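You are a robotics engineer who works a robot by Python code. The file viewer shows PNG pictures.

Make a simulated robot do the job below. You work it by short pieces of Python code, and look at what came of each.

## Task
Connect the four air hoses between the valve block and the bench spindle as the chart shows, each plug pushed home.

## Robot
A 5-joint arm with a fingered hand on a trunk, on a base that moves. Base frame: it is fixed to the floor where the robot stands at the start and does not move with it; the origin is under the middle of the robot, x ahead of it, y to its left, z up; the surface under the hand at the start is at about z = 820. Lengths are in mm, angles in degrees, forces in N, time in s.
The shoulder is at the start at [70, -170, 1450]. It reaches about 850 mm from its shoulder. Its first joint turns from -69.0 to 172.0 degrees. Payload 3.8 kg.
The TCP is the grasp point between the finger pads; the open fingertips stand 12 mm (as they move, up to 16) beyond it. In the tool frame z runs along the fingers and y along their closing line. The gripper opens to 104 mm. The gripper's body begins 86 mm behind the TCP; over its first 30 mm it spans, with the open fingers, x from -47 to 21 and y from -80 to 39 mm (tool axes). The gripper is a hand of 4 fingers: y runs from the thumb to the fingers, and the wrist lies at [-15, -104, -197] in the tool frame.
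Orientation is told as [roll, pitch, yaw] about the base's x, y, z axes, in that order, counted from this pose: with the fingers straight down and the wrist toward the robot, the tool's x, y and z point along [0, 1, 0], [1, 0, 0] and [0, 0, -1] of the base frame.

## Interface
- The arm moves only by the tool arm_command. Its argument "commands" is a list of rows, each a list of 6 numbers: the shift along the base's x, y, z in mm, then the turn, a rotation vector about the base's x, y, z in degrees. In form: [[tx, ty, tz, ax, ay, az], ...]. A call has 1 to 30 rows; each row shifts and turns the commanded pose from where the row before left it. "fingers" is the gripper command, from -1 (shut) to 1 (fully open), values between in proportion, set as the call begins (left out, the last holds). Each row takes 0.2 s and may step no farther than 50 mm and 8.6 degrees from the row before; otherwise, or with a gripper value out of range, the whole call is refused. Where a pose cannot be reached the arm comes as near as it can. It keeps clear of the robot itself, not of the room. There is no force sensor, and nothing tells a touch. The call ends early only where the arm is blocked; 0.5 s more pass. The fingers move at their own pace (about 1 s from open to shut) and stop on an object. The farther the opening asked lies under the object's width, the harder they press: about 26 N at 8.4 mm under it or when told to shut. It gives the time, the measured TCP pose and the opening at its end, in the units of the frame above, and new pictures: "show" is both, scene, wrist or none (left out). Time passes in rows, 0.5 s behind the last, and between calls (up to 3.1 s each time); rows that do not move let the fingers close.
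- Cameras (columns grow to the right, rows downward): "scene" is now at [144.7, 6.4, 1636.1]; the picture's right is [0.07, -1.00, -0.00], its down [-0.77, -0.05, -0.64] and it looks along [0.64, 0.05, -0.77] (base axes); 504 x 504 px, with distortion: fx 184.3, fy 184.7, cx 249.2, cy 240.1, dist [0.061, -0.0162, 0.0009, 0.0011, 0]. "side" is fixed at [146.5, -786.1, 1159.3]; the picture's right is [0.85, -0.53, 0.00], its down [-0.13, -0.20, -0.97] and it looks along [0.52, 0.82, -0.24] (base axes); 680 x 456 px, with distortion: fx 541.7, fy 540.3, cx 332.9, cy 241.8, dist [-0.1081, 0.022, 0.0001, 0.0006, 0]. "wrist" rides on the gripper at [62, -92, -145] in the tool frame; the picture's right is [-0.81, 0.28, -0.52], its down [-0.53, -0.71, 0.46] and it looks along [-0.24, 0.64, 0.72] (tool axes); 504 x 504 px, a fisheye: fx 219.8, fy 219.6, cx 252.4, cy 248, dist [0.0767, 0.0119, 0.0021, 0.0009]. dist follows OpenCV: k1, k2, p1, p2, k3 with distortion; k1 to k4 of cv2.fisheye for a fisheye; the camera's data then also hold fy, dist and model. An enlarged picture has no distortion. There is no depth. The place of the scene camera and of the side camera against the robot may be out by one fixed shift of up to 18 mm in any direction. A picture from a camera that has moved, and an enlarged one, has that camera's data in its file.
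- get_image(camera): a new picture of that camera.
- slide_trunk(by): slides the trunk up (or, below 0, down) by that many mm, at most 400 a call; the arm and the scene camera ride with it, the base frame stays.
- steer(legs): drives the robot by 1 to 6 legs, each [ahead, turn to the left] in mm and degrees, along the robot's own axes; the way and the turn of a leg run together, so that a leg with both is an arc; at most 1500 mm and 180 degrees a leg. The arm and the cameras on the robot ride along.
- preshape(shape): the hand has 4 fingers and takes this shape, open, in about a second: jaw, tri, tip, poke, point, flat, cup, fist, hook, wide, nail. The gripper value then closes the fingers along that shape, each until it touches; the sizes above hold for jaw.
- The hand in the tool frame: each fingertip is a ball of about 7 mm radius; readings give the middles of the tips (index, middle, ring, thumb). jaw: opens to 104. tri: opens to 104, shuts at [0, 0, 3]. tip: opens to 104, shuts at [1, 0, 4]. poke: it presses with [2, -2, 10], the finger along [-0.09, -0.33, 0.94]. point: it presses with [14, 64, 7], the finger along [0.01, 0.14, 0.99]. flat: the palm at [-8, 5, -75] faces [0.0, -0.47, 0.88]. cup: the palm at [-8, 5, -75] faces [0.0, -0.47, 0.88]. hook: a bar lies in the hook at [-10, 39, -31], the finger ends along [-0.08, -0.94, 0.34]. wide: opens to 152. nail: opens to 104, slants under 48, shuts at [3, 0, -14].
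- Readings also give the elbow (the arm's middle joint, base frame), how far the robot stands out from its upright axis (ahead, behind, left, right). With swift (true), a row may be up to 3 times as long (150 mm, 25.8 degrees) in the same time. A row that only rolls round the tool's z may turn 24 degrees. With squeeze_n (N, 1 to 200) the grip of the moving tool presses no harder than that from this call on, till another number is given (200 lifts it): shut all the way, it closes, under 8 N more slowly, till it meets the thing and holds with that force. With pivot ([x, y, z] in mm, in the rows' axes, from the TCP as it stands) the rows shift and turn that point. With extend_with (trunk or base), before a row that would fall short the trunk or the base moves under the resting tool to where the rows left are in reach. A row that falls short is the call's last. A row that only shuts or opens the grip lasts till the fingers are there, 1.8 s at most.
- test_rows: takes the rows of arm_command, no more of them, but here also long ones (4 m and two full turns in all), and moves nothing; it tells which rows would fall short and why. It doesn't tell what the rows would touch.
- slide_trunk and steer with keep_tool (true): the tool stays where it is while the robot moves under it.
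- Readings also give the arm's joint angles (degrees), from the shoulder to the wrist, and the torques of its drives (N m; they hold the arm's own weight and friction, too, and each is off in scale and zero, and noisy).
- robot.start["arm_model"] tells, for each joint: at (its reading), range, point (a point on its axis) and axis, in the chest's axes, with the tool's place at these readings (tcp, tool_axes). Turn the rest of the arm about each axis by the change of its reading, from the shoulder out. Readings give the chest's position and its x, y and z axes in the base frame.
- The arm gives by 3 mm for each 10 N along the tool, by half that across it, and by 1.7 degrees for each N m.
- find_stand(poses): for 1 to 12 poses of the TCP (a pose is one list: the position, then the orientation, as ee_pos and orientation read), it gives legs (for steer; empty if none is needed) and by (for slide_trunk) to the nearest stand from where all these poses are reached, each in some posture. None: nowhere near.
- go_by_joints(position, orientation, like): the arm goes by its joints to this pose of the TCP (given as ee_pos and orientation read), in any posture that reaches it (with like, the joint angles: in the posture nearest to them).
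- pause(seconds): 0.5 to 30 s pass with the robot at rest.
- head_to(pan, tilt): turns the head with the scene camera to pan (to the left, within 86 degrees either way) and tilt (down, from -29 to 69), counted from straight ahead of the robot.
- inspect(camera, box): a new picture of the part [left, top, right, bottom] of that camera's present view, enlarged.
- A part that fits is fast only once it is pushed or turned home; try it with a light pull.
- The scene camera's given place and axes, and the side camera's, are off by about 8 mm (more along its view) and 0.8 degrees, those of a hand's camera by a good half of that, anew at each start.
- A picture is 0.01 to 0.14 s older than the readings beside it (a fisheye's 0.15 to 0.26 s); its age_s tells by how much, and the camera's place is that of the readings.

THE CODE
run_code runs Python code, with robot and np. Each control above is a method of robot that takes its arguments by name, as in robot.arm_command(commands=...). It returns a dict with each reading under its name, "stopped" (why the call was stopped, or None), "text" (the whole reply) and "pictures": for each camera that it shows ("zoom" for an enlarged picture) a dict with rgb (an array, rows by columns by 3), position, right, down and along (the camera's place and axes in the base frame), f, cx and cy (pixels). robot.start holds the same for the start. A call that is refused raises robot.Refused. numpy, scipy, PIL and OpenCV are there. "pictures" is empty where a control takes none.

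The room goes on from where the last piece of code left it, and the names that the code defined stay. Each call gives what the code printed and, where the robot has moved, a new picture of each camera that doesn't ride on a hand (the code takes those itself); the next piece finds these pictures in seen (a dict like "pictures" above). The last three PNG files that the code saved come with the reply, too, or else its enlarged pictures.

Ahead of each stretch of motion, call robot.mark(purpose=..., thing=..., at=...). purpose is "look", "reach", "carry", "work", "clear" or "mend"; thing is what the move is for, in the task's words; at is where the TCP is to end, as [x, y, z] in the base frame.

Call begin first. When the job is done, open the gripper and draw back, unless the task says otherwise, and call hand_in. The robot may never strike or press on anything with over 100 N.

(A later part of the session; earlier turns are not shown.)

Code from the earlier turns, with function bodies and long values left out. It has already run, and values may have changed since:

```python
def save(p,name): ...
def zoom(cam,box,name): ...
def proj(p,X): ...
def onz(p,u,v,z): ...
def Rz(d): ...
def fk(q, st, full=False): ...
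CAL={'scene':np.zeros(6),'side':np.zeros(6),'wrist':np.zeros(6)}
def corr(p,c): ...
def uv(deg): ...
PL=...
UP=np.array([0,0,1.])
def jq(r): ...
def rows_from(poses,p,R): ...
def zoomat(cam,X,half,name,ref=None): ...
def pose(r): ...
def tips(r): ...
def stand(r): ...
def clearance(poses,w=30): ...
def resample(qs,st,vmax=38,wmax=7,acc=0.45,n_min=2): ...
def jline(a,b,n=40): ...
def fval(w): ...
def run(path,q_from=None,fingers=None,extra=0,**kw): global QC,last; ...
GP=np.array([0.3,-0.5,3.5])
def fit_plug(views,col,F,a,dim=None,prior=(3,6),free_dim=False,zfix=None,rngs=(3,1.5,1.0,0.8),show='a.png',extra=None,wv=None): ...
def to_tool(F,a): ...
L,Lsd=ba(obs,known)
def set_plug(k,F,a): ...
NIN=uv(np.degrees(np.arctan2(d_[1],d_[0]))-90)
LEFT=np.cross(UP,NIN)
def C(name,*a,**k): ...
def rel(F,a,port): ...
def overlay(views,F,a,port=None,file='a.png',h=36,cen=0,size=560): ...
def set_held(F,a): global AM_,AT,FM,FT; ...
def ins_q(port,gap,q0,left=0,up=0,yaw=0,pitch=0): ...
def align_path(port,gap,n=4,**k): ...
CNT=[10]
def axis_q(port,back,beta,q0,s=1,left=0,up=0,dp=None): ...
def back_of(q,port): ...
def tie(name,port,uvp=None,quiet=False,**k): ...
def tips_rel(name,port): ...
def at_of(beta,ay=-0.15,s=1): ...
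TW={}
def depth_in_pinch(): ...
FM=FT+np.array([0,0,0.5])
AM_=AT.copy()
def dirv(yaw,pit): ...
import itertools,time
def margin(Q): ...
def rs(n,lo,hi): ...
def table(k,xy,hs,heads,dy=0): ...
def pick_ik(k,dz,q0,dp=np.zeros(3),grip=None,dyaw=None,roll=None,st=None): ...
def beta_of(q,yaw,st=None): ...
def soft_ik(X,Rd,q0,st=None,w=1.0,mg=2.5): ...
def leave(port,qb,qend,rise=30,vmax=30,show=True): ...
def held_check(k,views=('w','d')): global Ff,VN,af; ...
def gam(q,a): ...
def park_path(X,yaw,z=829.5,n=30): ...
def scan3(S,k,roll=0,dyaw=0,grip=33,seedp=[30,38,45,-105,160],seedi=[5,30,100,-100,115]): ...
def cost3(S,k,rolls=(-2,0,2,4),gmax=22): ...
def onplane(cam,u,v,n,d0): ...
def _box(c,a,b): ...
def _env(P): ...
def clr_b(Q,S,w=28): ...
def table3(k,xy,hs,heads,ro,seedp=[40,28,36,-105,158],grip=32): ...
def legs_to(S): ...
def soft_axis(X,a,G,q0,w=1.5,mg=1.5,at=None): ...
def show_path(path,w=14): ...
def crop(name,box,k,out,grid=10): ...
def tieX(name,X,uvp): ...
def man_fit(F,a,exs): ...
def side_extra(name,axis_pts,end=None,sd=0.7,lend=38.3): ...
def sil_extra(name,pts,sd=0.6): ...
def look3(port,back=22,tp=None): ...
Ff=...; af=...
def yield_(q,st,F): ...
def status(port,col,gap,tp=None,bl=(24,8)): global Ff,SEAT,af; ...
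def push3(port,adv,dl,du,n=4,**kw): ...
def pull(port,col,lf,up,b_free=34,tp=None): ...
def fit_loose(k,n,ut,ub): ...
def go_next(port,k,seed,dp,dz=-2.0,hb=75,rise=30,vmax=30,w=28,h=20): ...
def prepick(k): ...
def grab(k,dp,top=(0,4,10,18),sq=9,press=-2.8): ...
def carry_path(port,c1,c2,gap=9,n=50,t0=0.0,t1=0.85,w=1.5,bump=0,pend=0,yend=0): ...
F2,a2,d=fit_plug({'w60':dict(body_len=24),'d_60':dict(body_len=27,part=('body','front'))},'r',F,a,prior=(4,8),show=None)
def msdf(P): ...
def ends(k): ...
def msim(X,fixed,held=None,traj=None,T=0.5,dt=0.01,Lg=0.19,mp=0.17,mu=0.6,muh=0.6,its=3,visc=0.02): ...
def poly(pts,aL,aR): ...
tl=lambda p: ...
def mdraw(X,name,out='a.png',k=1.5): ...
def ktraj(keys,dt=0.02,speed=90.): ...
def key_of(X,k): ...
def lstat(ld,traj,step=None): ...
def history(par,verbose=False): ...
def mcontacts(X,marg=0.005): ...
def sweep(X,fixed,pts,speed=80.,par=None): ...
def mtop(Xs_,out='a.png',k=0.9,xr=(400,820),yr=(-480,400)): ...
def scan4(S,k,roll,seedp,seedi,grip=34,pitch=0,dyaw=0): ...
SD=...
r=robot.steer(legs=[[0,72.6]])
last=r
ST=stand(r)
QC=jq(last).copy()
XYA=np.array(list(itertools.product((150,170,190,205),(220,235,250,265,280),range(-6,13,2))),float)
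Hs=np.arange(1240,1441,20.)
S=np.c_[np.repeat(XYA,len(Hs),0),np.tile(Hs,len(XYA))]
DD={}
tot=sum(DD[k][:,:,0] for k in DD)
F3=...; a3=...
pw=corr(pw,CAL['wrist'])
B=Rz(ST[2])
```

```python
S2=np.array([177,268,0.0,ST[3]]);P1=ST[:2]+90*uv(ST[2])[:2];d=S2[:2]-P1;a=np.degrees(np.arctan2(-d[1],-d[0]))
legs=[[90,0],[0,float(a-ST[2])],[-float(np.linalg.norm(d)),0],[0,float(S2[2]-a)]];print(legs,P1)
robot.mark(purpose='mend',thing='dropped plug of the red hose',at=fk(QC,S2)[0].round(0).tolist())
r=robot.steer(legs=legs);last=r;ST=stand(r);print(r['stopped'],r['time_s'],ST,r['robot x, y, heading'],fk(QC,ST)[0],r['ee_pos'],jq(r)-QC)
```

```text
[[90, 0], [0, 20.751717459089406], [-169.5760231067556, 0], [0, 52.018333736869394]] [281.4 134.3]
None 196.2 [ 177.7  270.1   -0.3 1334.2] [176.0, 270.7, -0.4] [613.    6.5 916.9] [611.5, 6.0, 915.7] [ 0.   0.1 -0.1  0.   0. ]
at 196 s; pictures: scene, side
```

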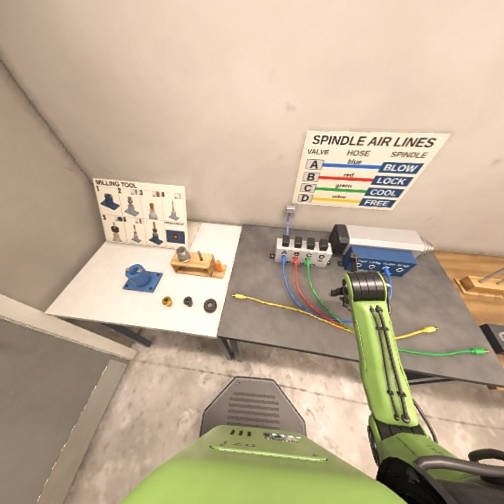

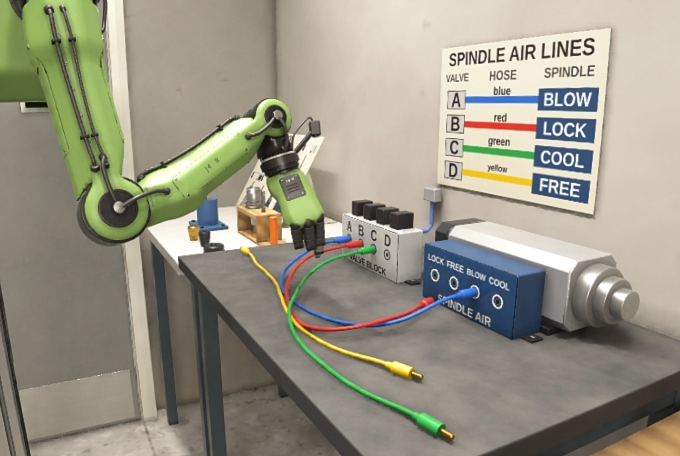

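```python
ST[:2]=[177.0,269.8];PL['rR']=(np.r_[(F3+15.65*a3)[:2],828.],25.0);hs=np.arange(1240,1361,20.)
for k in ('rR','gR','yR'):
    for ro in (-1.5,0,1.5,3):
        S=np.array([[*ST[:3],h] for h in hs]);Q,b,Q2,g,m=scan4(S,k,ro,SD[k][0],SD[k][1],pitch=SD[k][2]);print(k,'roll %4.1f'%ro,' '.join('%d: %3.0f/%3.0f/%3.0f |'%(hs[j],b[j],g[j],m[j]) if np.isfinite(b[j]) else '        -        |' for j in range(len(hs))))
```

```text
rR roll -1.5 1240:  23/ 13/ 13 | 1260:  25/ 14/ 16 | 1280:  28/ 14/ 19 | 1300:  31/ 15/ 23 | 1320:  36/ 17/ 26 | 1340:  44/ 20/ 30 |         -        |
rR roll  0.0 1240:  20/ 14/ 13 | 1260:  22/ 14/ 16 | 1280:  24/ 14/ 19 | 1300:  26/ 15/ 23 | 1320:  29/ 16/ 26 | 1340:  33/ 17/ 30 | 1360:  37/ 19/ 33 |
rR roll  1.5 1240:  18/ 14/ 13 | 1260:  19/ 14/ 16 | 1280:  21/ 15/ 19 | 1300:  23/ 15/ 23 | 1320:  25/ 16/ 26 | 1340:  27/ 16/ 30 | 1360:  30/ 17/ 33 |
rR roll  3.0 1240:  15/ 15/ 12 | 1260:  16/ 15/ 16 | 1280:  18/ 15/ 19 | 1300:  20/ 15/ 23 | 1320:  21/ 16/ 26 | 1340:  23/ 16/ 30 | 1360:  26/ 17/ 33 |
gR roll -1.5 1240:  28/ -0/ 11 | 1260:  22/  2/ 15 |         -        |         -        |         -        |         -        |         -        |
gR roll  0.0 1240:  33/ -0/ 11 | 1260:  29/  1/ 15 | 1280:  23/  3/ 13 |         -        |         -        |         -        |         -        |
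gR roll  1.5 1240:  36/ -0/ 11 | 1260:  33/  1/ 13 | 1280:  29/  2/ 16 |         -        |         -        |         -        |         -        |
gR roll  3.0 1240:  38/ -0/  8 | 1260:  36/  1/ 10 | 1280:  33/  2/ 12 | 1300:  29/  3/ 15 |         -        |         -        |         -        |
yR roll -1.5         -        |         -        | 1280:  14/ 12/  2 | 1300:  12/ 13/  6 |         -        |         -        |         -        |
yR roll  0.0         -        |         -        | 1280:  18/ 11/  3 | 1300:  16/ 12/  6 | 1320:  13/ 13/ 11 | 1340:   6/ 16/  9 |         -        |
yR roll  1.5         -        | 1260:  23/  9/  1 | 1280:  21/ 10/  4 | 1300:  20/ 11/  7 | 1320:  17/ 12/ 11 | 1340:  14/ 14/ 15 |         -        |
yR roll  3.0         -        | 1260:  26/  9/  2 | 1280:  24/ 10/  5 | 1300:  22/ 11/  8 | 1320:  20/ 12/ 11 | 1340:  18/ 13/ 15 | 1360:  15/ 14/ 19 |
at 196 s; pictures: none, as the robot has not moved
```

```python
S2=ST.copy();S2[3]=1278.;GRIP=35.;TW['rR']=(0,1.5)
q16=pick_ik('rR',20,[10,28,85,-70,70],dp=3*uv(25),st=S2);print(q16,fk(q16,ST)[0],clearance([fk(q16,ST),fk(q16,S2)],26))
path=resample(jline(QC,q16,30),ST,vmax=35,wmax=7.5);ps=[fk(q,ST) for q in path];print([(p+R@GP).round(0).tolist() for p,R in ps],clearance(ps,26))
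for h in (1320,1300): print(clearance([fk(q16,np.r_[ST[:3],h])],26))
t=robot.test_rows(commands=rows_from(ps,*fk(QC,ST)))['text'].split('\n')[0];print(t)
if t.startswith('every') and min(v[0] for v in clearance(ps+[fk(q16,S2)],26).values())>8:
    robot.mark(purpose='mend',thing='dropped plug of the red hose',at=fk(q16,S2)[0].round(0).tolist())
    r=run(path);r=robot.slide_trunk(by=-56);last=r;print(stand(r),r['ee_pos']);ST[3]=stand(r)[3]
    zoomat('wrist',[F3-8*a3],55,'w_r5');zoomat('side',[F3-10*a3+15*UP],56,'d_r5')
    Fw,aw,_=fit_plug({'w_r5':dict(body_len=14)},'r',F3,a3,prior=(4,3),extra=lambda F,a:[(F[2]-828.4)/0.1,(a[2]+0.1)/0.003],show='a.png');print(tips(last)[[0,3]],fk(QC,ST)[0])
```

```text
[ 17.9  27.4  85.7 -78.3  66.1] [ 738.2 -148.6  907.6] {'spin': (13.1, 1, 4), 'table': (20.4, 1, 1), 'plugBLOW': (20.4, 1, 12)}
[[622.0, 2.0, 912.0], [641.0, -14.0, 908.0], [665.0, -37.0, 904.0], [686.0, -61.0, 902.0], [706.0, -88.0, 901.0], [723.0, -116.0, 902.0], [735.0, -138.0, 903.0], [739.0, -148.0, 904.0]] {'spin': (14.2, 7, 3), 'plugBLOW': (54.6, 7, 1)}
{'spin': (14.1, 0, 3), 'plugBLOW': (48.4, 0, 12)}
{'spin': (13.1, 0, 4), 'table': (42.4, 0, 1), 'plugBLOW': (32.4, 0, 12)}
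every row is in reach
t 198.1 stopped None ee [738.3, -150.4, 906.0] [11.5, 1.4, -65.1] w 26.6 meas-cmd [ 0.1 -1.8 -1.6] [-0.14, 0.07, -0.1] dq [ 0.1  0.1 -0.2  0.  -0.2] chest [177.9, 270.2, 1334.2]
  tips [-0.1, 19.0, 3.4] [-0.3, -20.5, 2.8] torq [10.9  9.4  4.   0.7  0.2]
{"joints allow a turn about the tool's z of": [0.0, 0.0]}
[ 177.4  271.2   -0.4 1280. ] [736.5, -149.7, 851.9]
w_r5 4.20 times;  923.5 [[266.3, 235.0]]
d_r5 5.98 times;  3240.1 [[339.0, 223.6]]
fit F [757.77, -139.3, 828.36] yaw 24.8 pitch -5.8 sd [0.05, 0.05, 0.1, 0.19, 0.17] {'w_r5': (51, 0.2)} 
[[ 745.  -166.6  848.1]
 [ 728.1 -130.9  849.6]] [ 738.2 -148.6  853.4]
at 199 s; pictures: scene, side, w_r5.png, d_r5.png, a.png
```

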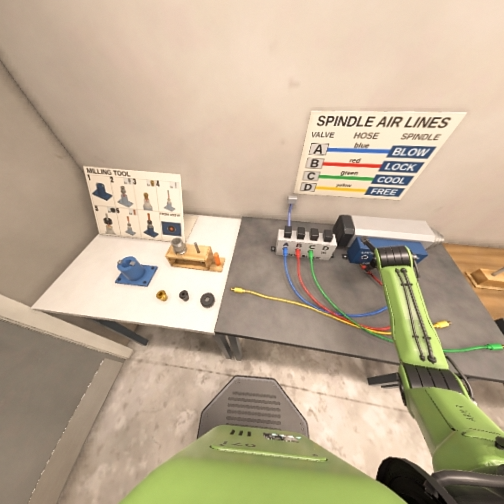

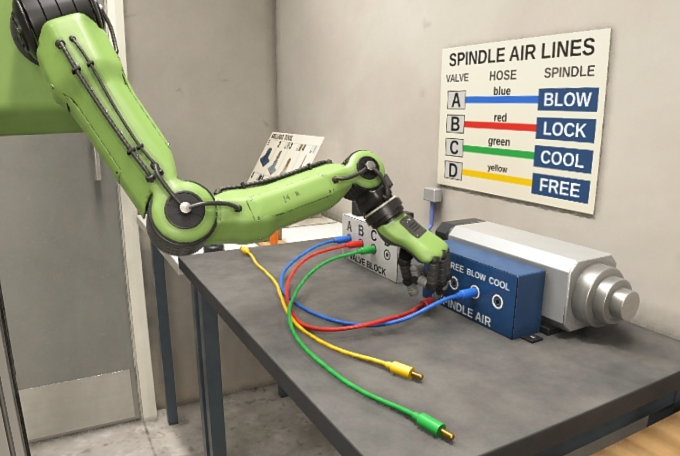

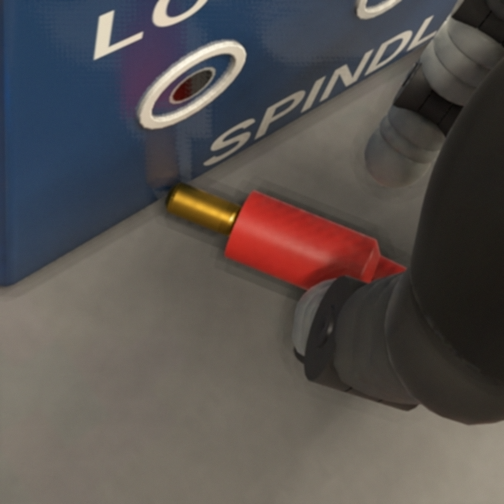

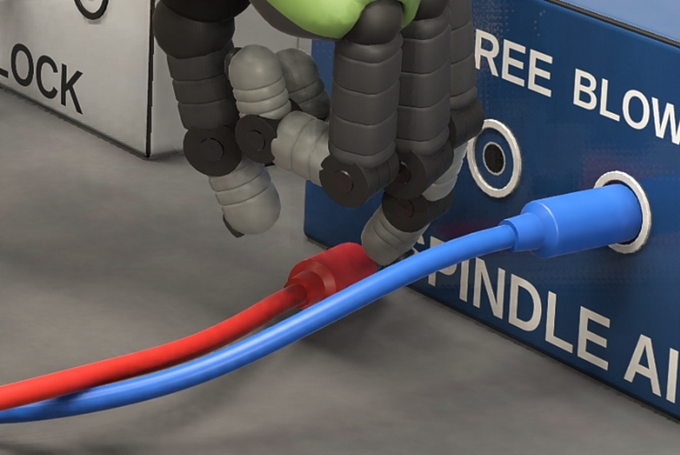

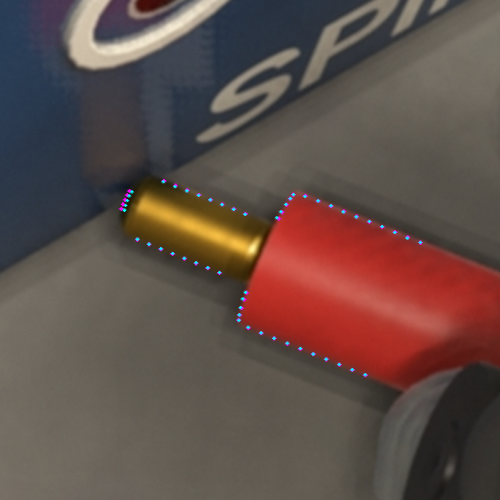

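```python
set_plug('rR',Fw,aw);GRIP=33.6;dp=np.array([-1.2,-1.3,-1.2]);ST[3]=1279.5
path=[];q=QC
for z in (15,7,1.5,-1.0): q=pick_ik('rR',z,q,dp);path.append(q)
ps=[fk(q,ST) for q in path];print(clearance(ps,26),path[-1],beta_of(path[-1],25))
r=run(path)
zoomat('wrist',[F3-8*a3],55,'w_r6');zoomat('side',[F3-10*a3+10*UP],56,'d_r6')
Fw,aw,_=fit_plug({'w_r6':dict(body_len=12)},'r',Fw,aw,prior=(4,3),extra=lambda F,a:[(F[2]-828.4)/0.1,(a[2]+0.1)/0.003],show=None)
t=tips(last)[[0,3]]-Fw;n_=np.cross(UP,aw);print(np.c_[-t@aw,t@n_,t[:,2]+Fw[2]].round(1).tolist())
```

```text
{'spin': (10.7, 0, 4), 'table': (0.6, 3, 1), 'plugBLOW': (19.4, 3, 13)} [ 16.5  26.7  83.  -72.3  68.5] 14.49960725446034
t 200.6 stopped None ee [739.3, -148.6, 832.1] [14.5, 1.1, -65.1] w 27.3 meas-cmd [-2.5 -2.   0.6] [-0.36, -0.17, 0.09] dq [-0.3  0.3  0.3  0.3 -0. ] chest [177.2, 271.4, 1280.0]
  tips [-0.1, 19.0, 3.4] [-0.3, -20.5, 2.8] torq [8.3 8.2 2.4 0.1 0.1]
{"joints allow a turn about the tool's z of": [0.0, 0.0]}
w_r6 4.26 times;  937.3 [[263.3, 240.4]]
d_r6 5.97 times;  3236.3 [[338.1, 228.2]]
fit F [759.17, -140.19, 828.39] yaw 24.8 pitch -5.9 sd [0.05, 0.05, 0.1, 0.2, 0.17] {'w_r6': (51, 0.19)} 
[[20.7, -18.1, 828.4], [21.2, 21.2, 829.7]]
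at 201 s; pictures: scene, side, w_r6.png, d_r6.png
```

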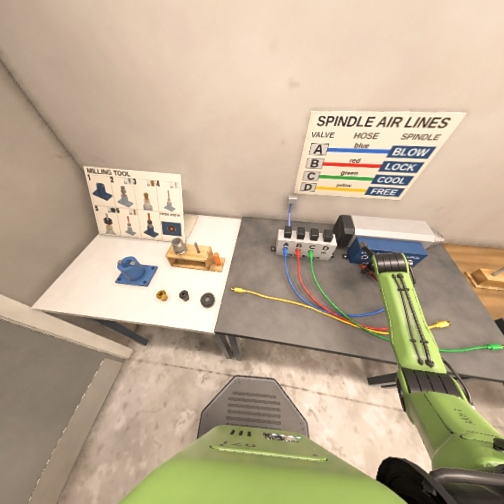

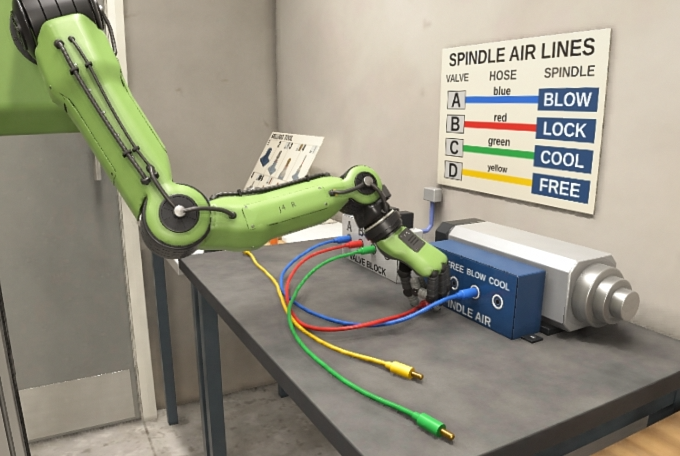

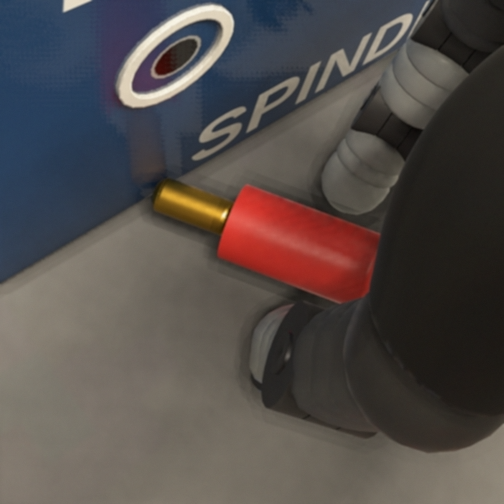

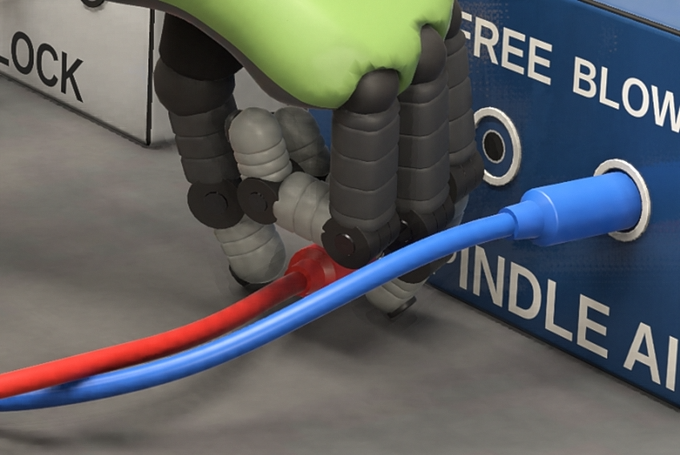

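```python
dp=dp-np.array([3.3*np.cos(np.radians(25)),3.3*np.sin(np.radians(25)),0])
q=pick_ik('rR',-1.5,QC,dp);q2=pick_ik('rR',-2.5,q,dp);r=run([q,q2])
path=[QC]*4;q=QC
for z,bk in ((0,1),(4,3),(9,6),(13,8)): q=pick_ik('rR',z,q,dp+bk*NIN);path.append(q)
robot.mark(purpose='carry',thing='red hose plug to port LOCK',at=(L['LOCK']-42*NIN).round(0).tolist())
r=run(path,fingers=-1,squeeze_n=18)
def held2(k,a=None,port=None,dview=True,bl=27):
    global Ff,af,VN
    CNT[0]+=1;i=CNT[0];mid=tips(last)[[0,3]].mean(0);a=pose(last)[1]@AM_ if a is None else a;F=mid+18*a;import io,contextlib,os
    with contextlib.redirect_stdout(io.StringIO()): zoomat('wrist',[F],50,f'w{i}');zoomat('side',[F-8*a],56,f'd_{i}');zoomat('scene',[F-8*a],42,f's_{i}')
    for n in (f'w{i}',f'd_{i}',f's_{i}'): os.remove(n+'.png')
    VN={f'w{i}':dict(body_len=10)}
    if dview: VN[f'd_{i}']=dict(body_len=bl,part=('body',))
    Ff,af,d=fit_plug(VN,k[0],F,a,prior=(3,6),show=None);overlay([f'w{i}',f'd_{i}',f's_{i}'],Ff,af,port,cen=-8,size=480);print('tool',to_tool(Ff,af)[0],to_tool(Ff,af)[1].round(3).tolist());depth_in_pinch()
held2('rR',dirv(25,-5))
```

```text
t 201.5 stopped None ee [742.1, -147.1, 832.9] [15.6, 1.2, -65.4] w 27.4 meas-cmd [-2.6 -1.9  2.9] [-0.13, -0.44, -0.22] dq [-0.3  0.4  0.5  0.   0.4] chest [175.7, 270.9, 1280.4]
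  tips [-0.2, 20.5, 4.0] [-0.3, -20.5, 2.8] torq [8.4 6.2 1.4 0.4 0.1]
{"joints allow a turn about the tool's z of": [0.0, 0.0]}
t 204.6 stopped None ee [736.4, -145.2, 844.0] [13.1, 1.4, -65.3] w 9.7 meas-cmd [-0.5 -0.7 -1.5] [-0.07, -0.08, -0.11] dq [-0.3  0.1  0.2  0.3  0.2] chest [176.5, 270.4, 1278.5]
  tips [0.8, 11.4, 4.1] [1.4, -13.7, 3.1] torq [11.2  9.2  4.1  0.6  0.1]
{"joints allow a turn about the tool's z of": [0.0, 0.0]}
fit F [751.86, -137.81, 839.28] yaw 24.6 pitch -9.2 sd [0.04, 0.08, 0.15, 0.24, 0.38] {'w61': (50, 0.11), 'd_61': (8, 0.46)} 
tool [15.6 -0.1  8.5] [0.925, 0.006, 0.38]
grip 15.3 behind the front; axis beyond the tips by -1.0; tips 25.1 apart
at 205 s; pictures: scene, side, a.png
```

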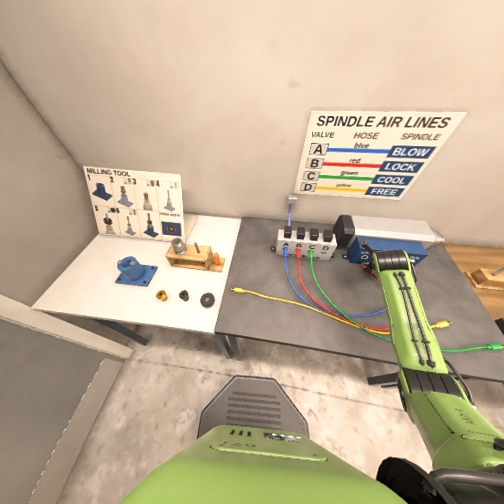

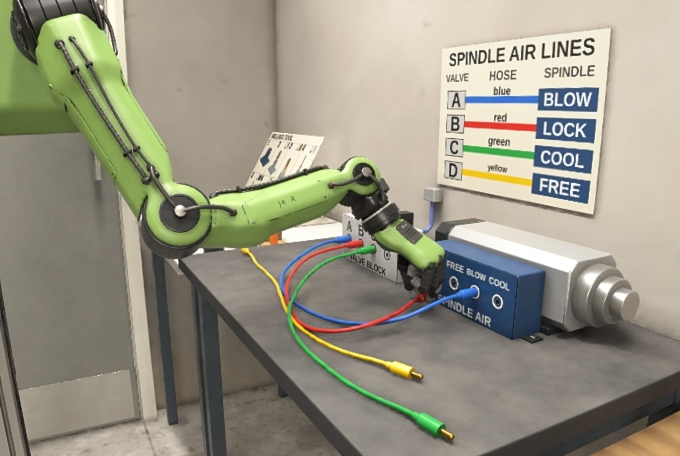

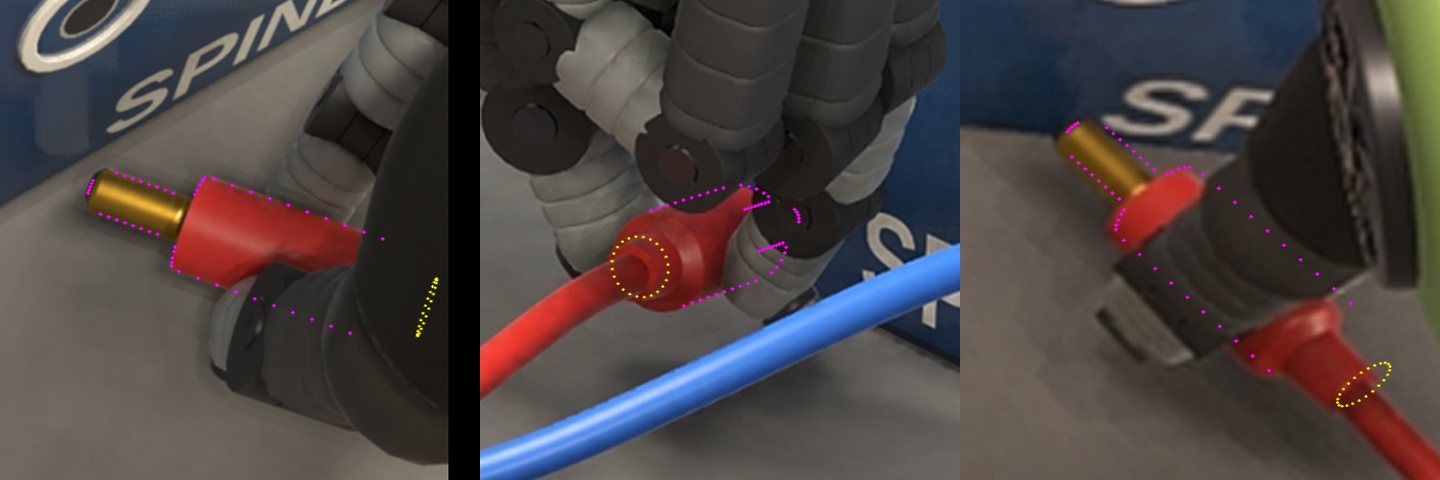

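```python
set_held(Ff,af);G=FM-18*AM_
d=carry_path('LOCK',[[-3,2,6.]],[[-4,-5,-10.]],gap=9,t0=0.0,t1=1.0,pend=-1.5,yend=0,n=40)
path=resample(d[:25],ST,vmax=8,wmax=3.2);ok=show_path(path)
if ok: r=run(path,fingers=-1,squeeze_n=24);held2('rR',port='LOCK')
```

```text
[ 735. -145.  843.] yaw 24 pitch -9 roll 2 [ 16.  27.  86. -77.  69.] {'spin': 19.8, 'table': 15.6, 'plugBLOW': 23.0} tip 9
[ 734. -144.  845.] yaw 22 pitch -8 roll 2 [ 17.  27.  87. -78.  71.] {'spin': 21.5, 'table': 17.3, 'plugBLOW': 24.2} tip 9
[ 734. -143.  847.] yaw 19 pitch -7 roll 4 [ 17.  27.  87. -80.  73.] {'spin': 23.4, 'table': 19.3, 'plugBLOW': 26.0} tip 9
[ 733. -141.  849.] yaw 17 pitch -7 roll 5 [ 17.  27.  87. -81.  76.] {'spin': 25.2, 'table': 21.2, 'plugBLOW': 28.0} tip 10
[ 732. -140.  852.] yaw 14 pitch -6 roll 6 [ 18.  27.  87. -83.  78.] {'spin': 27.0, 'table': 23.2} tip 10
[ 732. -138.  854.] yaw 12 pitch -6 roll 7 [ 18.  27.  88. -85.  81.] {'spin': 28.7, 'table': 25.1} tip 10
[ 731. -137.  856.] yaw 9 pitch -5 roll 8 [ 18.  26.  88. -86.  84.] {'table': 27.1} tip 10
[ 731. -135.  858.] yaw 7 pitch -5 roll 9 [ 19.  26.  88. -87.  86.] {'table': 28.7} tip 10
[ 731. -135.  859.] yaw 6 pitch -5 roll 9 [ 19.  26.  88. -88.  86.] {'table': 29.4} tip 10
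9 every row is in reach
t 206.9 stopped None ee [729.5, -136.0, 860.0] [17.5, 9.2, -84.3] w 9.3 meas-cmd [-2.3 -0.8 -2. ] [0.04, 0.23, -0.39] dq [-0.1  0.1 -0.1 -0.1  0.1] chest [176.4, 270.4, 1278.6]
  tips [0.8, 11.4, 4.1] [0.3, -13.6, 3.4] torq [11.9  7.9  3.5  0.5  0.2]
{"joints allow a turn about the tool's z of": [0.0, 0.0]}
fit F [746.83, -132.98, 857.19] yaw 10.8 pitch -4.0 sd [0.03, 0.06, 0.14, 0.21, 0.39] {'w62': (49, 0.34), 'd_62': (9, 0.58)} 
tool [15.8 -0.8  8.1] [0.923, -0.076, 0.378]
grip 15.7 behind the front; axis beyond the tips by -1.8; tips 25.0 apart
at 211 s; pictures: scene, side, a.png
```

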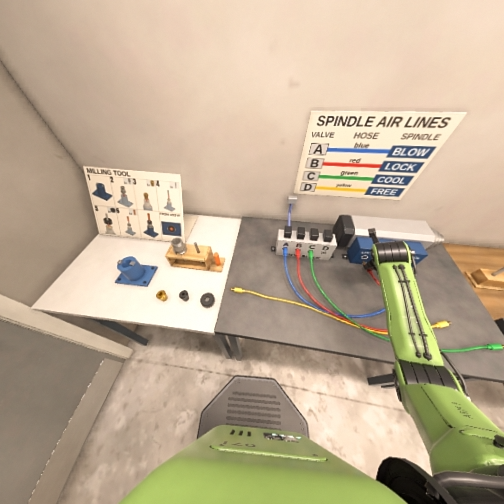

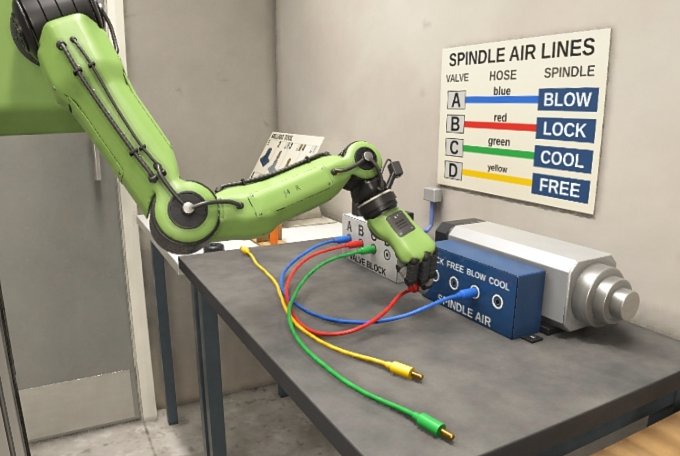

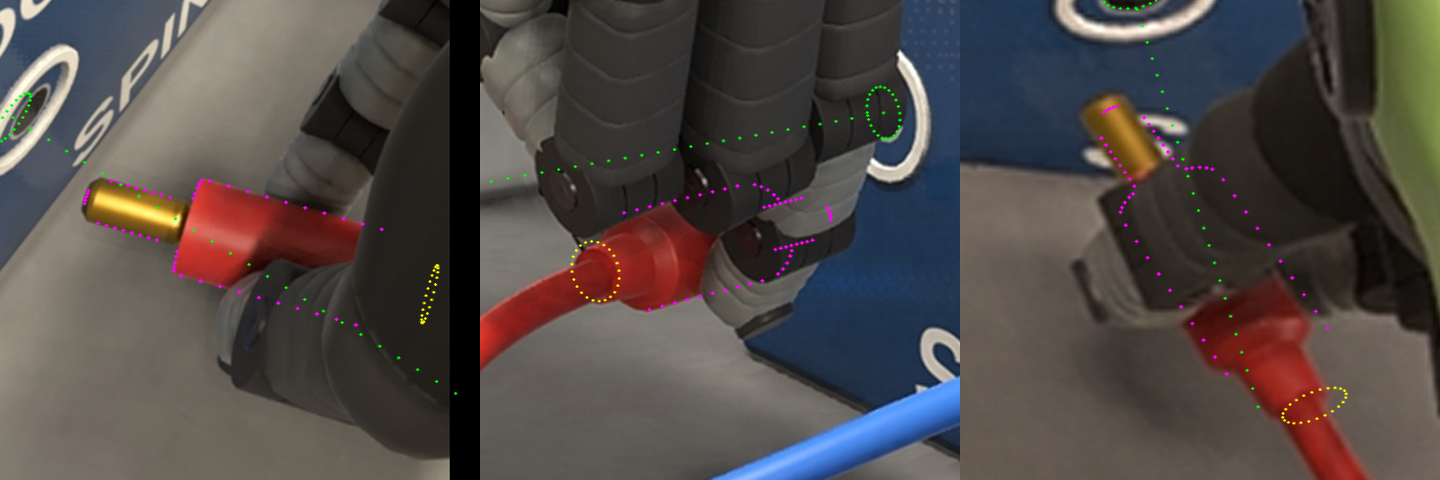

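```python
set_held(Ff,af)
d=carry_path('LOCK',[[-0.5,2,4.]],[[-2,-1,-3.]],gap=7,t0=0.0,t1=0.95,pend=-1.0,yend=-3,n=30)
path=resample(d,ST,vmax=8,wmax=3.2);ok=show_path(path)
def look4(port,col,back=16,tp=None,bl=(10,27),scene=True,pin_s=True):
    global Ff,af,VN
    CNT[0]+=1;i=CNT[0];p,R=fk(QC,ST);F,a=p+R@FM,R@AM_;import io,contextlib,os
    with contextlib.redirect_stdout(io.StringIO()): zoomat('wrist',[F+4*a],48,f'w{i}');zoomat('side',[F-6*a],56,f'd_{i}');zoomat('scene',[F],42,f's_{i}')
    for n in (f'w{i}',f'd_{i}',f's_{i}'): os.remove(n+'.png')
    tie(f'w{i}',port);tie(f'd_{i}',tp or port);tie(f's_{i}',port,search=7)
    VN={f'w{i}':dict(body_len=bl[0]),f'd_{i}':dict(body_len=bl[1],part=('body',)),f's_{i}':dict(body_len=27,part=('pin','tip','body') if pin_s else ('body',))}
    if not scene: VN.pop(f's_{i}')
    Ff,af,d=fit_plug(VN,col,F,a,prior=(3,8),rngs=(2.5,1.5,1,0.8),show=None);overlay([f'w{i}',f'd_{i}',f's_{i}'],Ff,af,port,size=480,cen=-4);rel(Ff,af,port)
    t=tips_rel(f'w{i}',port);m=t.mean(0);print('tips',t.round(1).tolist())
if ok: r=run(path);look4('LOCK','r',tp='FREE')
```

```text
[ 729. -136.  859.] yaw 10 pitch -4 roll 9 [ 19.  26.  88. -88.  87.] {} tip 12
[ 729. -135.  861.] yaw 8 pitch -3 roll 10 [ 19.  26.  88. -89.  89.] {} tip 12
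[ 730. -133.  863.] yaw 5 pitch -3 roll 11 [ 20.  26.  88. -91.  92.] {} tip 11
[ 730. -132.  864.] yaw 3 pitch -3 roll 12 [ 21.  26.  88. -92.  94.] {} tip 11
[ 731. -130.  866.] yaw 0 pitch -2 roll 14 [ 21.  25.  88. -93.  96.] {} tip 10
[ 732. -129.  867.] yaw -2 pitch -2 roll 15 [ 22.  25.  87. -94.  99.] {} tip 9
[ 733. -127.  869.] yaw -5 pitch -2 roll 16 [ 22.  25.  87. -95. 101.] {'spin': 29.1} tip 8
[ 734. -126.  870.] yaw -7 pitch -1 roll 16 [ 22.  25.  87. -96. 103.] {'spin': 27.9} tip 8
[ 734. -125.  871.] yaw -8 pitch -1 roll 17 [ 23.  25.  87. -96. 104.] {'spin': 27.1} tip 7
9 every row is in reach
t 216.9 stopped None ee [735.5, -127.3, 873.0] [20.1, 16.5, -102.0] w 8.6 meas-cmd [-1.3 -1.8 -1.9] [-0.15, 0.15, 0.04] dq [-0.2  0.2 -0.1  0.1 -0.1] chest [176.5, 270.4, 1278.6]
  tips [0.6, 11.2, 6.0] [1.0, -13.3, 2.1] torq [12.6  7.7  3.2  0.4  0.2]
{"joints allow a turn about the tool's z of": [10.0, -20.0]}
tie w63 LOCK score 89 shift [ 0.6  2.  -0.4]
tie d_63 FREE score 179 shift [-0.  -0.1 -0.4]
tie s_63 LOCK score 82 shift [ 0.1  0.2 -0.1]
fit F [754.89, -126.46, 870.29] yaw -4.0 pitch 1.6 sd [0.03, 0.04, 0.16, 0.16, 0.37] {'w63': (49, 0.16), 'd_63': (3, 0.22), 's_63': (16, 0.22)} 
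tip: gap 4.2 left 2.5 up 0.1 | yaw 0.6 pitch 1.6 | front gap 19.9 | tool [16.3 -3.9 10.2] [0.925, -0.142, 0.352]
tips [[37.3, -7.5, -6.4], [35.4, 14.8, 4.2]]
at 221 s; pictures: scene, side, a.png
```

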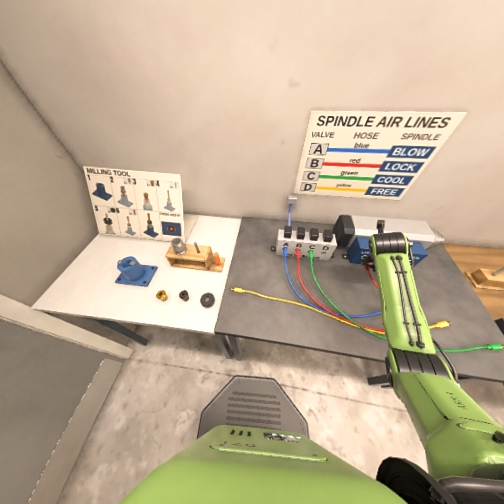

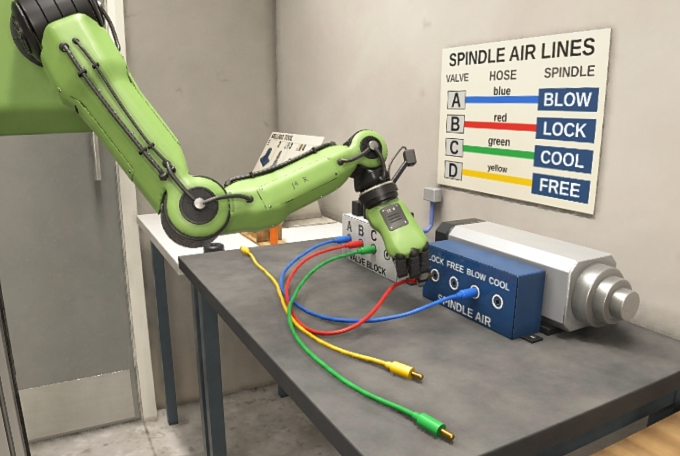

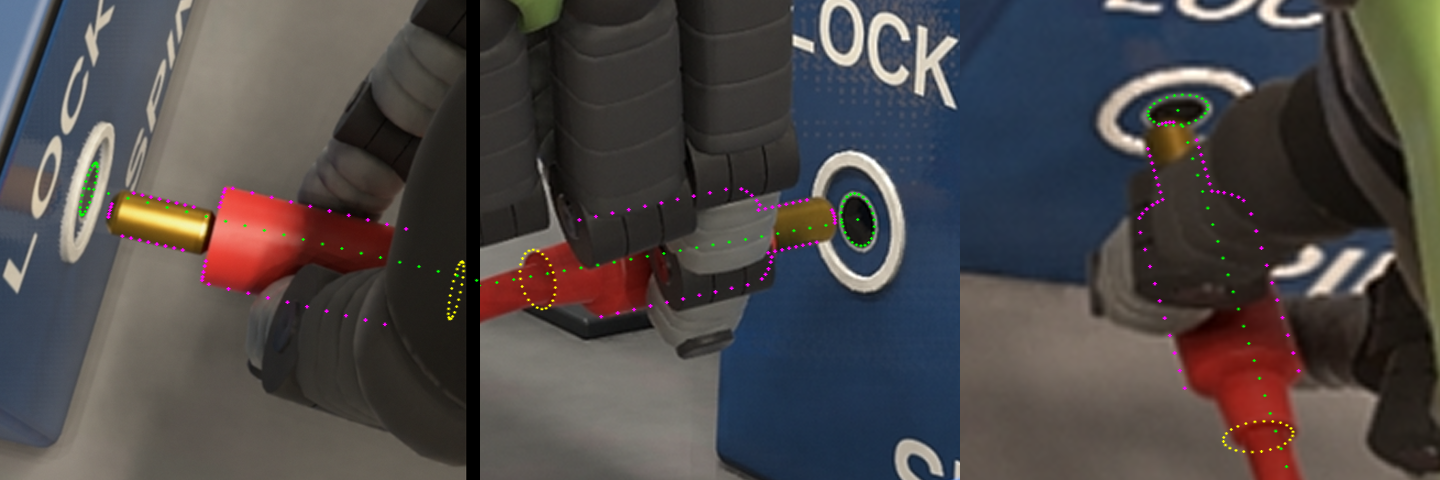

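```python
def look4(port,col,tp=None,bl=(10,27),scene=True,dparts=('pin','tip','body')):
    global Ff,af,VN
    CNT[0]+=1;i=CNT[0];p,R=fk(QC,ST);F,a=p+R@FM,R@AM_;import io,contextlib,os
    with contextlib.redirect_stdout(io.StringIO()): zoomat('side',[F-6*a],56,f'd_{i}');zoomat('wrist',[F+4*a],48,f'w{i}');zoomat('scene',[F],42,f's_{i}')
    for n in (f'w{i}',f'd_{i}',f's_{i}'): os.remove(n+'.png')
    tie(f'w{i}',port);tie(f'd_{i}',tp or port);tie(f's_{i}',port,search=7)
    VN={f'w{i}':dict(body_len=bl[0]),f'd_{i}':dict(body_len=bl[1],part=dparts),f's_{i}':dict(body_len=27,part=('pin','body'))}
    if not scene: VN.pop(f's_{i}')
    Ff,af,d=fit_plug(VN,col,F,a,prior=(3,8),rngs=(2.5,1.5,1,0.8),show=None);overlay([f'w{i}',f'd_{i}',f's_{i}'],Ff,af,port,size=480,cen=-4);rel(Ff,af,port)
    t=tips_rel(f'w{i}',port);print('tips',t.round(1).tolist())
Ff,af,d=fit_plug({'w63':dict(body_len=10),'d_63':dict(body_len=27),'s_63':dict(body_len=27,part=('pin','body'))},'r',Ff,af,prior=(3,8),rngs=(1.5,1,0.8),show=None);rel(Ff,af,'LOCK')
set_held(Ff,af);path=align_path('LOCK',2.0,n=3,left=-0.5,pitch=-0.5,yaw=-0.5)
r=run(path);look4('LOCK','r',tp='FREE')
```

```text
fit F [754.91, -126.47, 870.26] yaw -4.0 pitch 1.7 sd [0.03, 0.02, 0.05, 0.14, 0.21] {'w63': (49, 0.18), 'd_63': (22, 0.43), 's_63': (11, 0.24)} 
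tip: gap 4.2 left 2.5 up 0.1 | yaw 0.6 pitch 1.7 | front gap 19.9 | tool [16.3 -3.9 10.2] [0.925, -0.142, 0.351]
t 225.3 stopped None ee [737.3, -130.1, 874.0] [17.7, 17.1, -104.0] w 8.5 meas-cmd [-1.7 -2.  -2.1] [0.1, 0.15, -0.16] dq [-0.1  0.1 -0.3  0.2 -0.1] chest [176.4, 270.4, 1278.6]
  tips [0.9, 11.8, 4.9] [1.0, -13.3, 2.1] torq [12.8  7.2  3.2  0.4  0.1]
{"joints allow a turn about the tool's z of": [10.0, -10.0]}
tie w64 LOCK score 68 shift [ 0.8  3.5 -0.7]
tie d_64 FREE score 179 shift [-0.1 -0.1 -0.5]
tie s_64 LOCK score 72 shift [0.1 0.1 0. ]
fit F [758.57, -129.37, 869.79] yaw -3.7 pitch -2.1 sd [0.04, 0.02, 0.06, 0.15, 0.22] {'w64': (50, 0.24), 'd_64': (22, 0.44), 's_64': (6, 0.24)} 
tip: gap 0.4 left -0.1 up -1.4 | yaw 0.9 pitch -2.1 | front gap 16.0 | tool [17.8 -4.4 11.7] [0.91, -0.16, 0.382]
tips [[35.9, -9.4, -5.0], [32.9, 13.6, 5.0]]
at 229 s; pictures: scene, side, a.png
```

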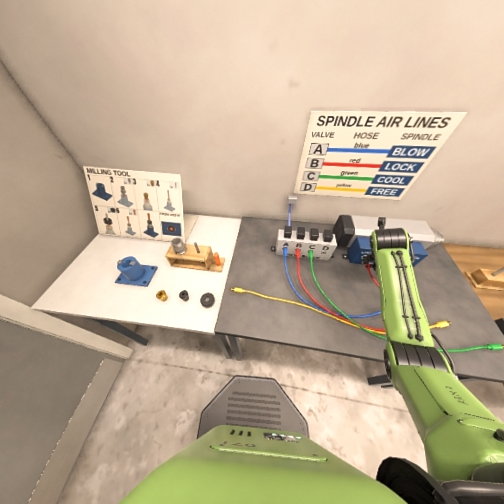

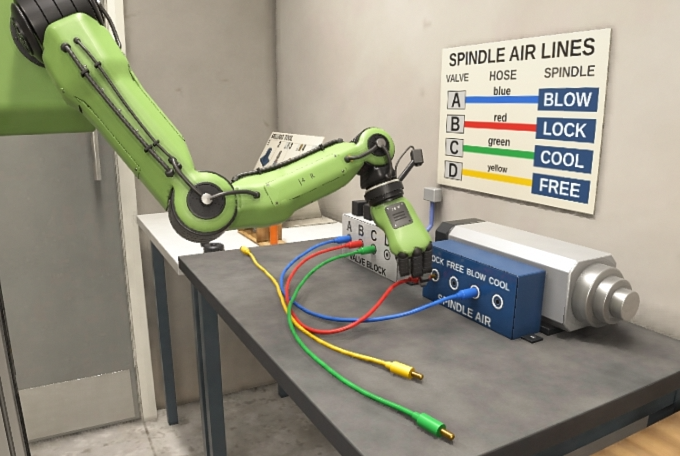

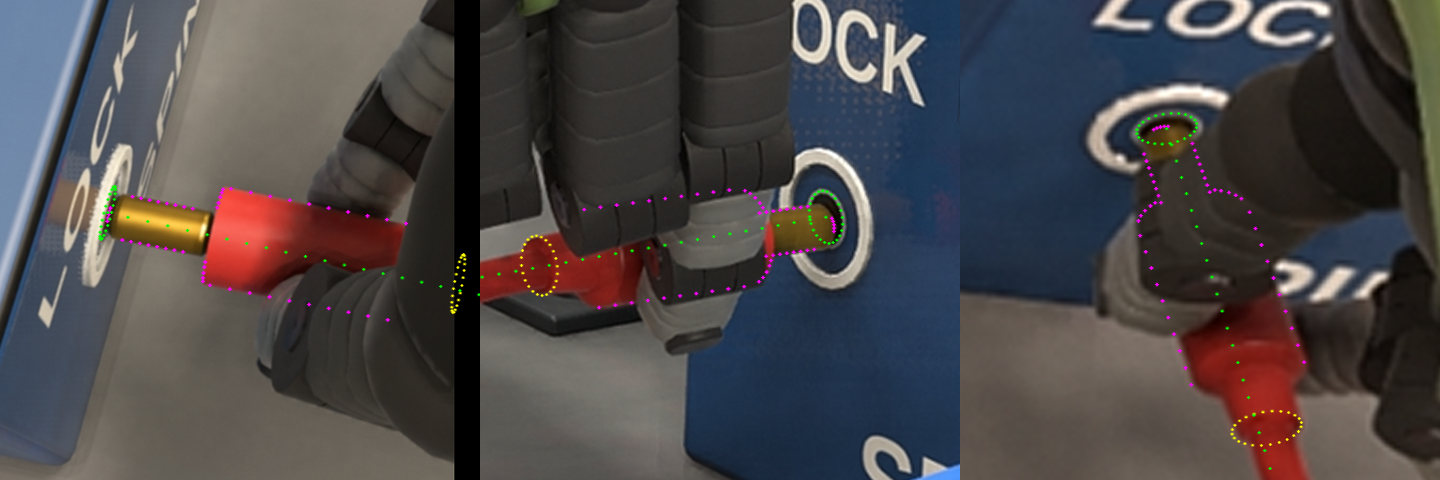

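```python
set_held(Ff,af);path=[];q=QC;COLL=dict(r0=last)
for g,pt in ((0.5,-1.3),(-0.5,-0.7),(-3,-0.5),(-6,-0.5),(-9,-0.5),(-12,-0.5),(-14.5,-0.5)):
    q=ins_q('LOCK',g,q,pitch=pt,yaw=0.3,up=-0.1+0.15*max(0,-g-8));path.append(q)
ps=[fk(q,ST) for q in path];print(clearance(ps,11))
robot.mark(purpose='work',thing='push red plug into port LOCK',at=ps[-1][0].round(0).tolist())
r=run(path);n=status('LOCK','r',5,'FREE',bl=(10,27))
```

```text
{'spin': (9.8, 6, 0), 'table': (42.2, 3, 1), 'plugBLOW': (58.6, 6, 11)}
t 231.8 stopped None ee [749.9, -130.2, 874.3] [19.2, 17.9, -104.1] w 7.2 meas-cmd [-3.8 -1.3 -3. ] [-0.11, 0.19, -0.09] dq [-0.4  0.1  0.2 -0.1  0. ] chest [176.2, 269.3, 1279.2]
  tips [0.6, 11.3, 4.4] [0.7, -11.5, 1.7] torq [16.4  6.9  4.5  1.7  0.3]
{"joints allow a turn about the tool's z of": [10.0, -20.0]}
tie d_65 FREE score 177 shift [-0.1 -0.1 -0.4]
tie w65 LOCK score 57 shift [-0.6  2.7 -0.6]
fit F [768.12, -129.56, 870.71] yaw -4.0 pitch -1.6 sd [0.05, 0.06, 0.21, 0.32, 0.54] {'w65': (29, 0.11), 'd_65': (4, 0.13)} 
tip: gap -9.2 left 0.4 up -0.3 | yaw 0.6 pitch -1.6 | front gap 6.5 | tool [14.9 -3.7 10.4] [0.903, -0.159, 0.399]
tips [[25.0, -8.9, -4.2], [22.3, 11.8, 5.3]] mid [23.6  1.5  0.6] collar [42.4 -0.1  1.1] cmd [19.2  1.   3.7] force [5.9 0.6 1.5]
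at 232 s; pictures: scene, side, a.png
```

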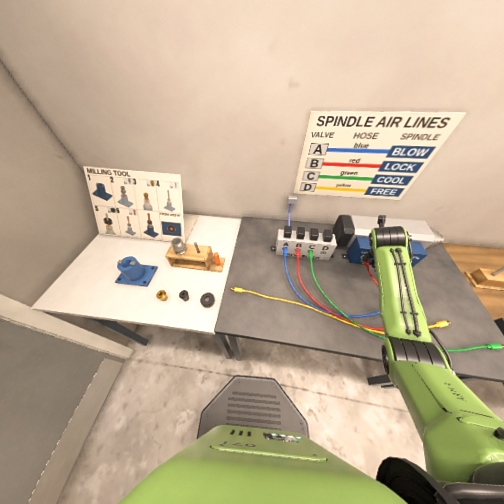

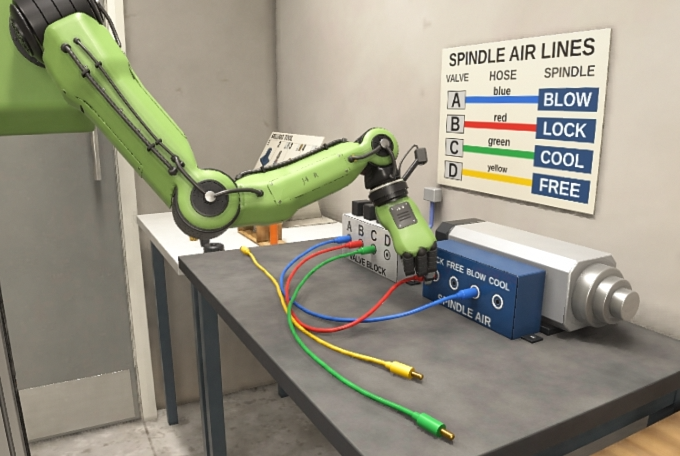

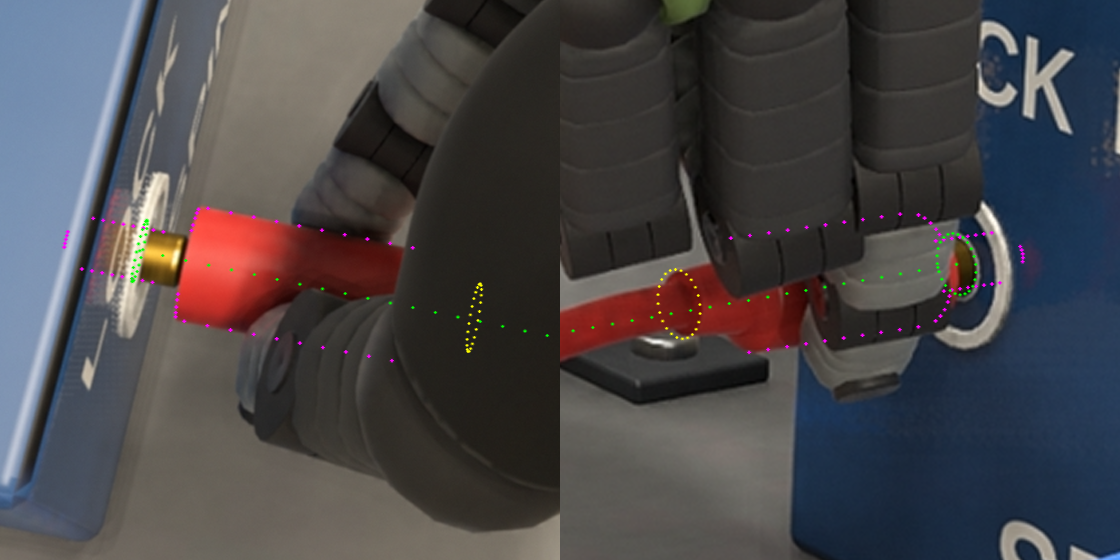

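```python
def to_collar2(port,bk_end,lf,up,beta=25,ay=-0.15,w=22):
    global COLL
    b0=back_of(QC,port);a1=at_of(beta,ay,1);a0=fk(QC,ST)[1].T@NIN;path=[];q=QC;D=bk_end-b0[0]
    for bk,t,s in ((b0[0]+3,0,0.1),(b0[0]+7,0.1,0.3),(b0[0]+0.55*D,0.45,0.6),(b0[0]+0.85*D,0.82,0.9),(bk_end,1,1)):
        at=a0+(a1-a0)*t;at/=np.linalg.norm(at);q=axis_q(port,bk,at,q,left=b0[1]+(lf-b0[1])*s,up=b0[2]+(up-b0[2])*s);path.append(q)
    ps=[fk(q,ST) for q in path];print(clearance(ps,w),path[-1]);t=robot.test_rows(commands=rows_from(ps,*fk(QC,ST)))['text'].split('\n')[0]
    assert t.startswith('every'),t
    robot.mark(purpose='work',thing=f'push plug home in port {port}, by its collar',at=ps[-1][0].round(0).tolist())
    r=run(path,fingers=fval(w));COLL=dict(at=a1,r0=r)
def collar_state(port,col,gap,tp=None,bl=(26,10)):
    n=status(port,col,gap,tp,bl);p,R=pose(last);zt=np.array([R[:,2]@LEFT,R[2,2]]);zt/=np.linalg.norm(zt);yt=np.array([R[:,1]@LEFT,R[2,1]]);yt-=(yt@zt)*zt;yt/=np.linalg.norm(yt);m,c=SEAT['mid'],SEAT['c']
    print('deeper by %.1f, toward index by %.1f'%((m-c)[1:]@zt,(m-c)[1:]@yt),zt);COLL.update(mid=m,collar=c,cmd=back_of(QC,port),gap=SEAT['gap'],zt=zt,yt=yt)
to_collar2('LOCK',43,-2.5,0.0);collar_state('LOCK','r',6.5,'FREE')
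```

```text
{'spin': (11.9, 0, 0), 'table': (38.2, 4, 1), 'plugBLOW': (55.0, 4, 4)} [ 20.2  25.4  89.6 -95.5 107.8]
t 233.3 stopped None ee [728.2, -133.4, 872.4] [22.4, 16.5, -103.5] w 22.4 meas-cmd [-1.3 -3.  -1.2] [-0.07, 0.03, 0.09] dq [-0.1  0.1 -0.1  0.2 -0.3] chest [175.9, 270.2, 1279.5]
  tips [-0.1, 18.0, 4.2] [-0.6, -18.5, 3.3] torq [12.2  7.6  3.3  0.5  0.1]
{"joints allow a turn about the tool's z of": [0.0, -30.0]}
tie d_66 FREE score 178 shift [-0.1 -0.1 -0.4]
tie w66 LOCK score 84 shift [-1.3  2.7 -1. ]
fit F [769.08, -130.06, 870.41] yaw -2.7 pitch 2.6 sd [0.06, 0.05, 0.09, 0.23, 0.67] {'w66': (30, 0.2), 'd_66': (26, 0.94)} 
tip: gap -10.2 left 0.4 up 0.5 | yaw 1.9 pitch 2.6 | front gap 5.5 | tool [ 33.9 -11.7  20. ] [0.903, -0.193, 0.383]
tips [[48.4, -20.3, -8.0], [43.8, 14.2, 2.9]] mid [46.1 -3.  -2.5] collar [41.4 -1.4 -1.8] cmd [43.  -2.5  0. ] force [0. 0. 0.]
deeper by 0.4, toward index by 1.8 [ 0.2 -1. ]
at 233 s; pictures: scene, side, a.png
```

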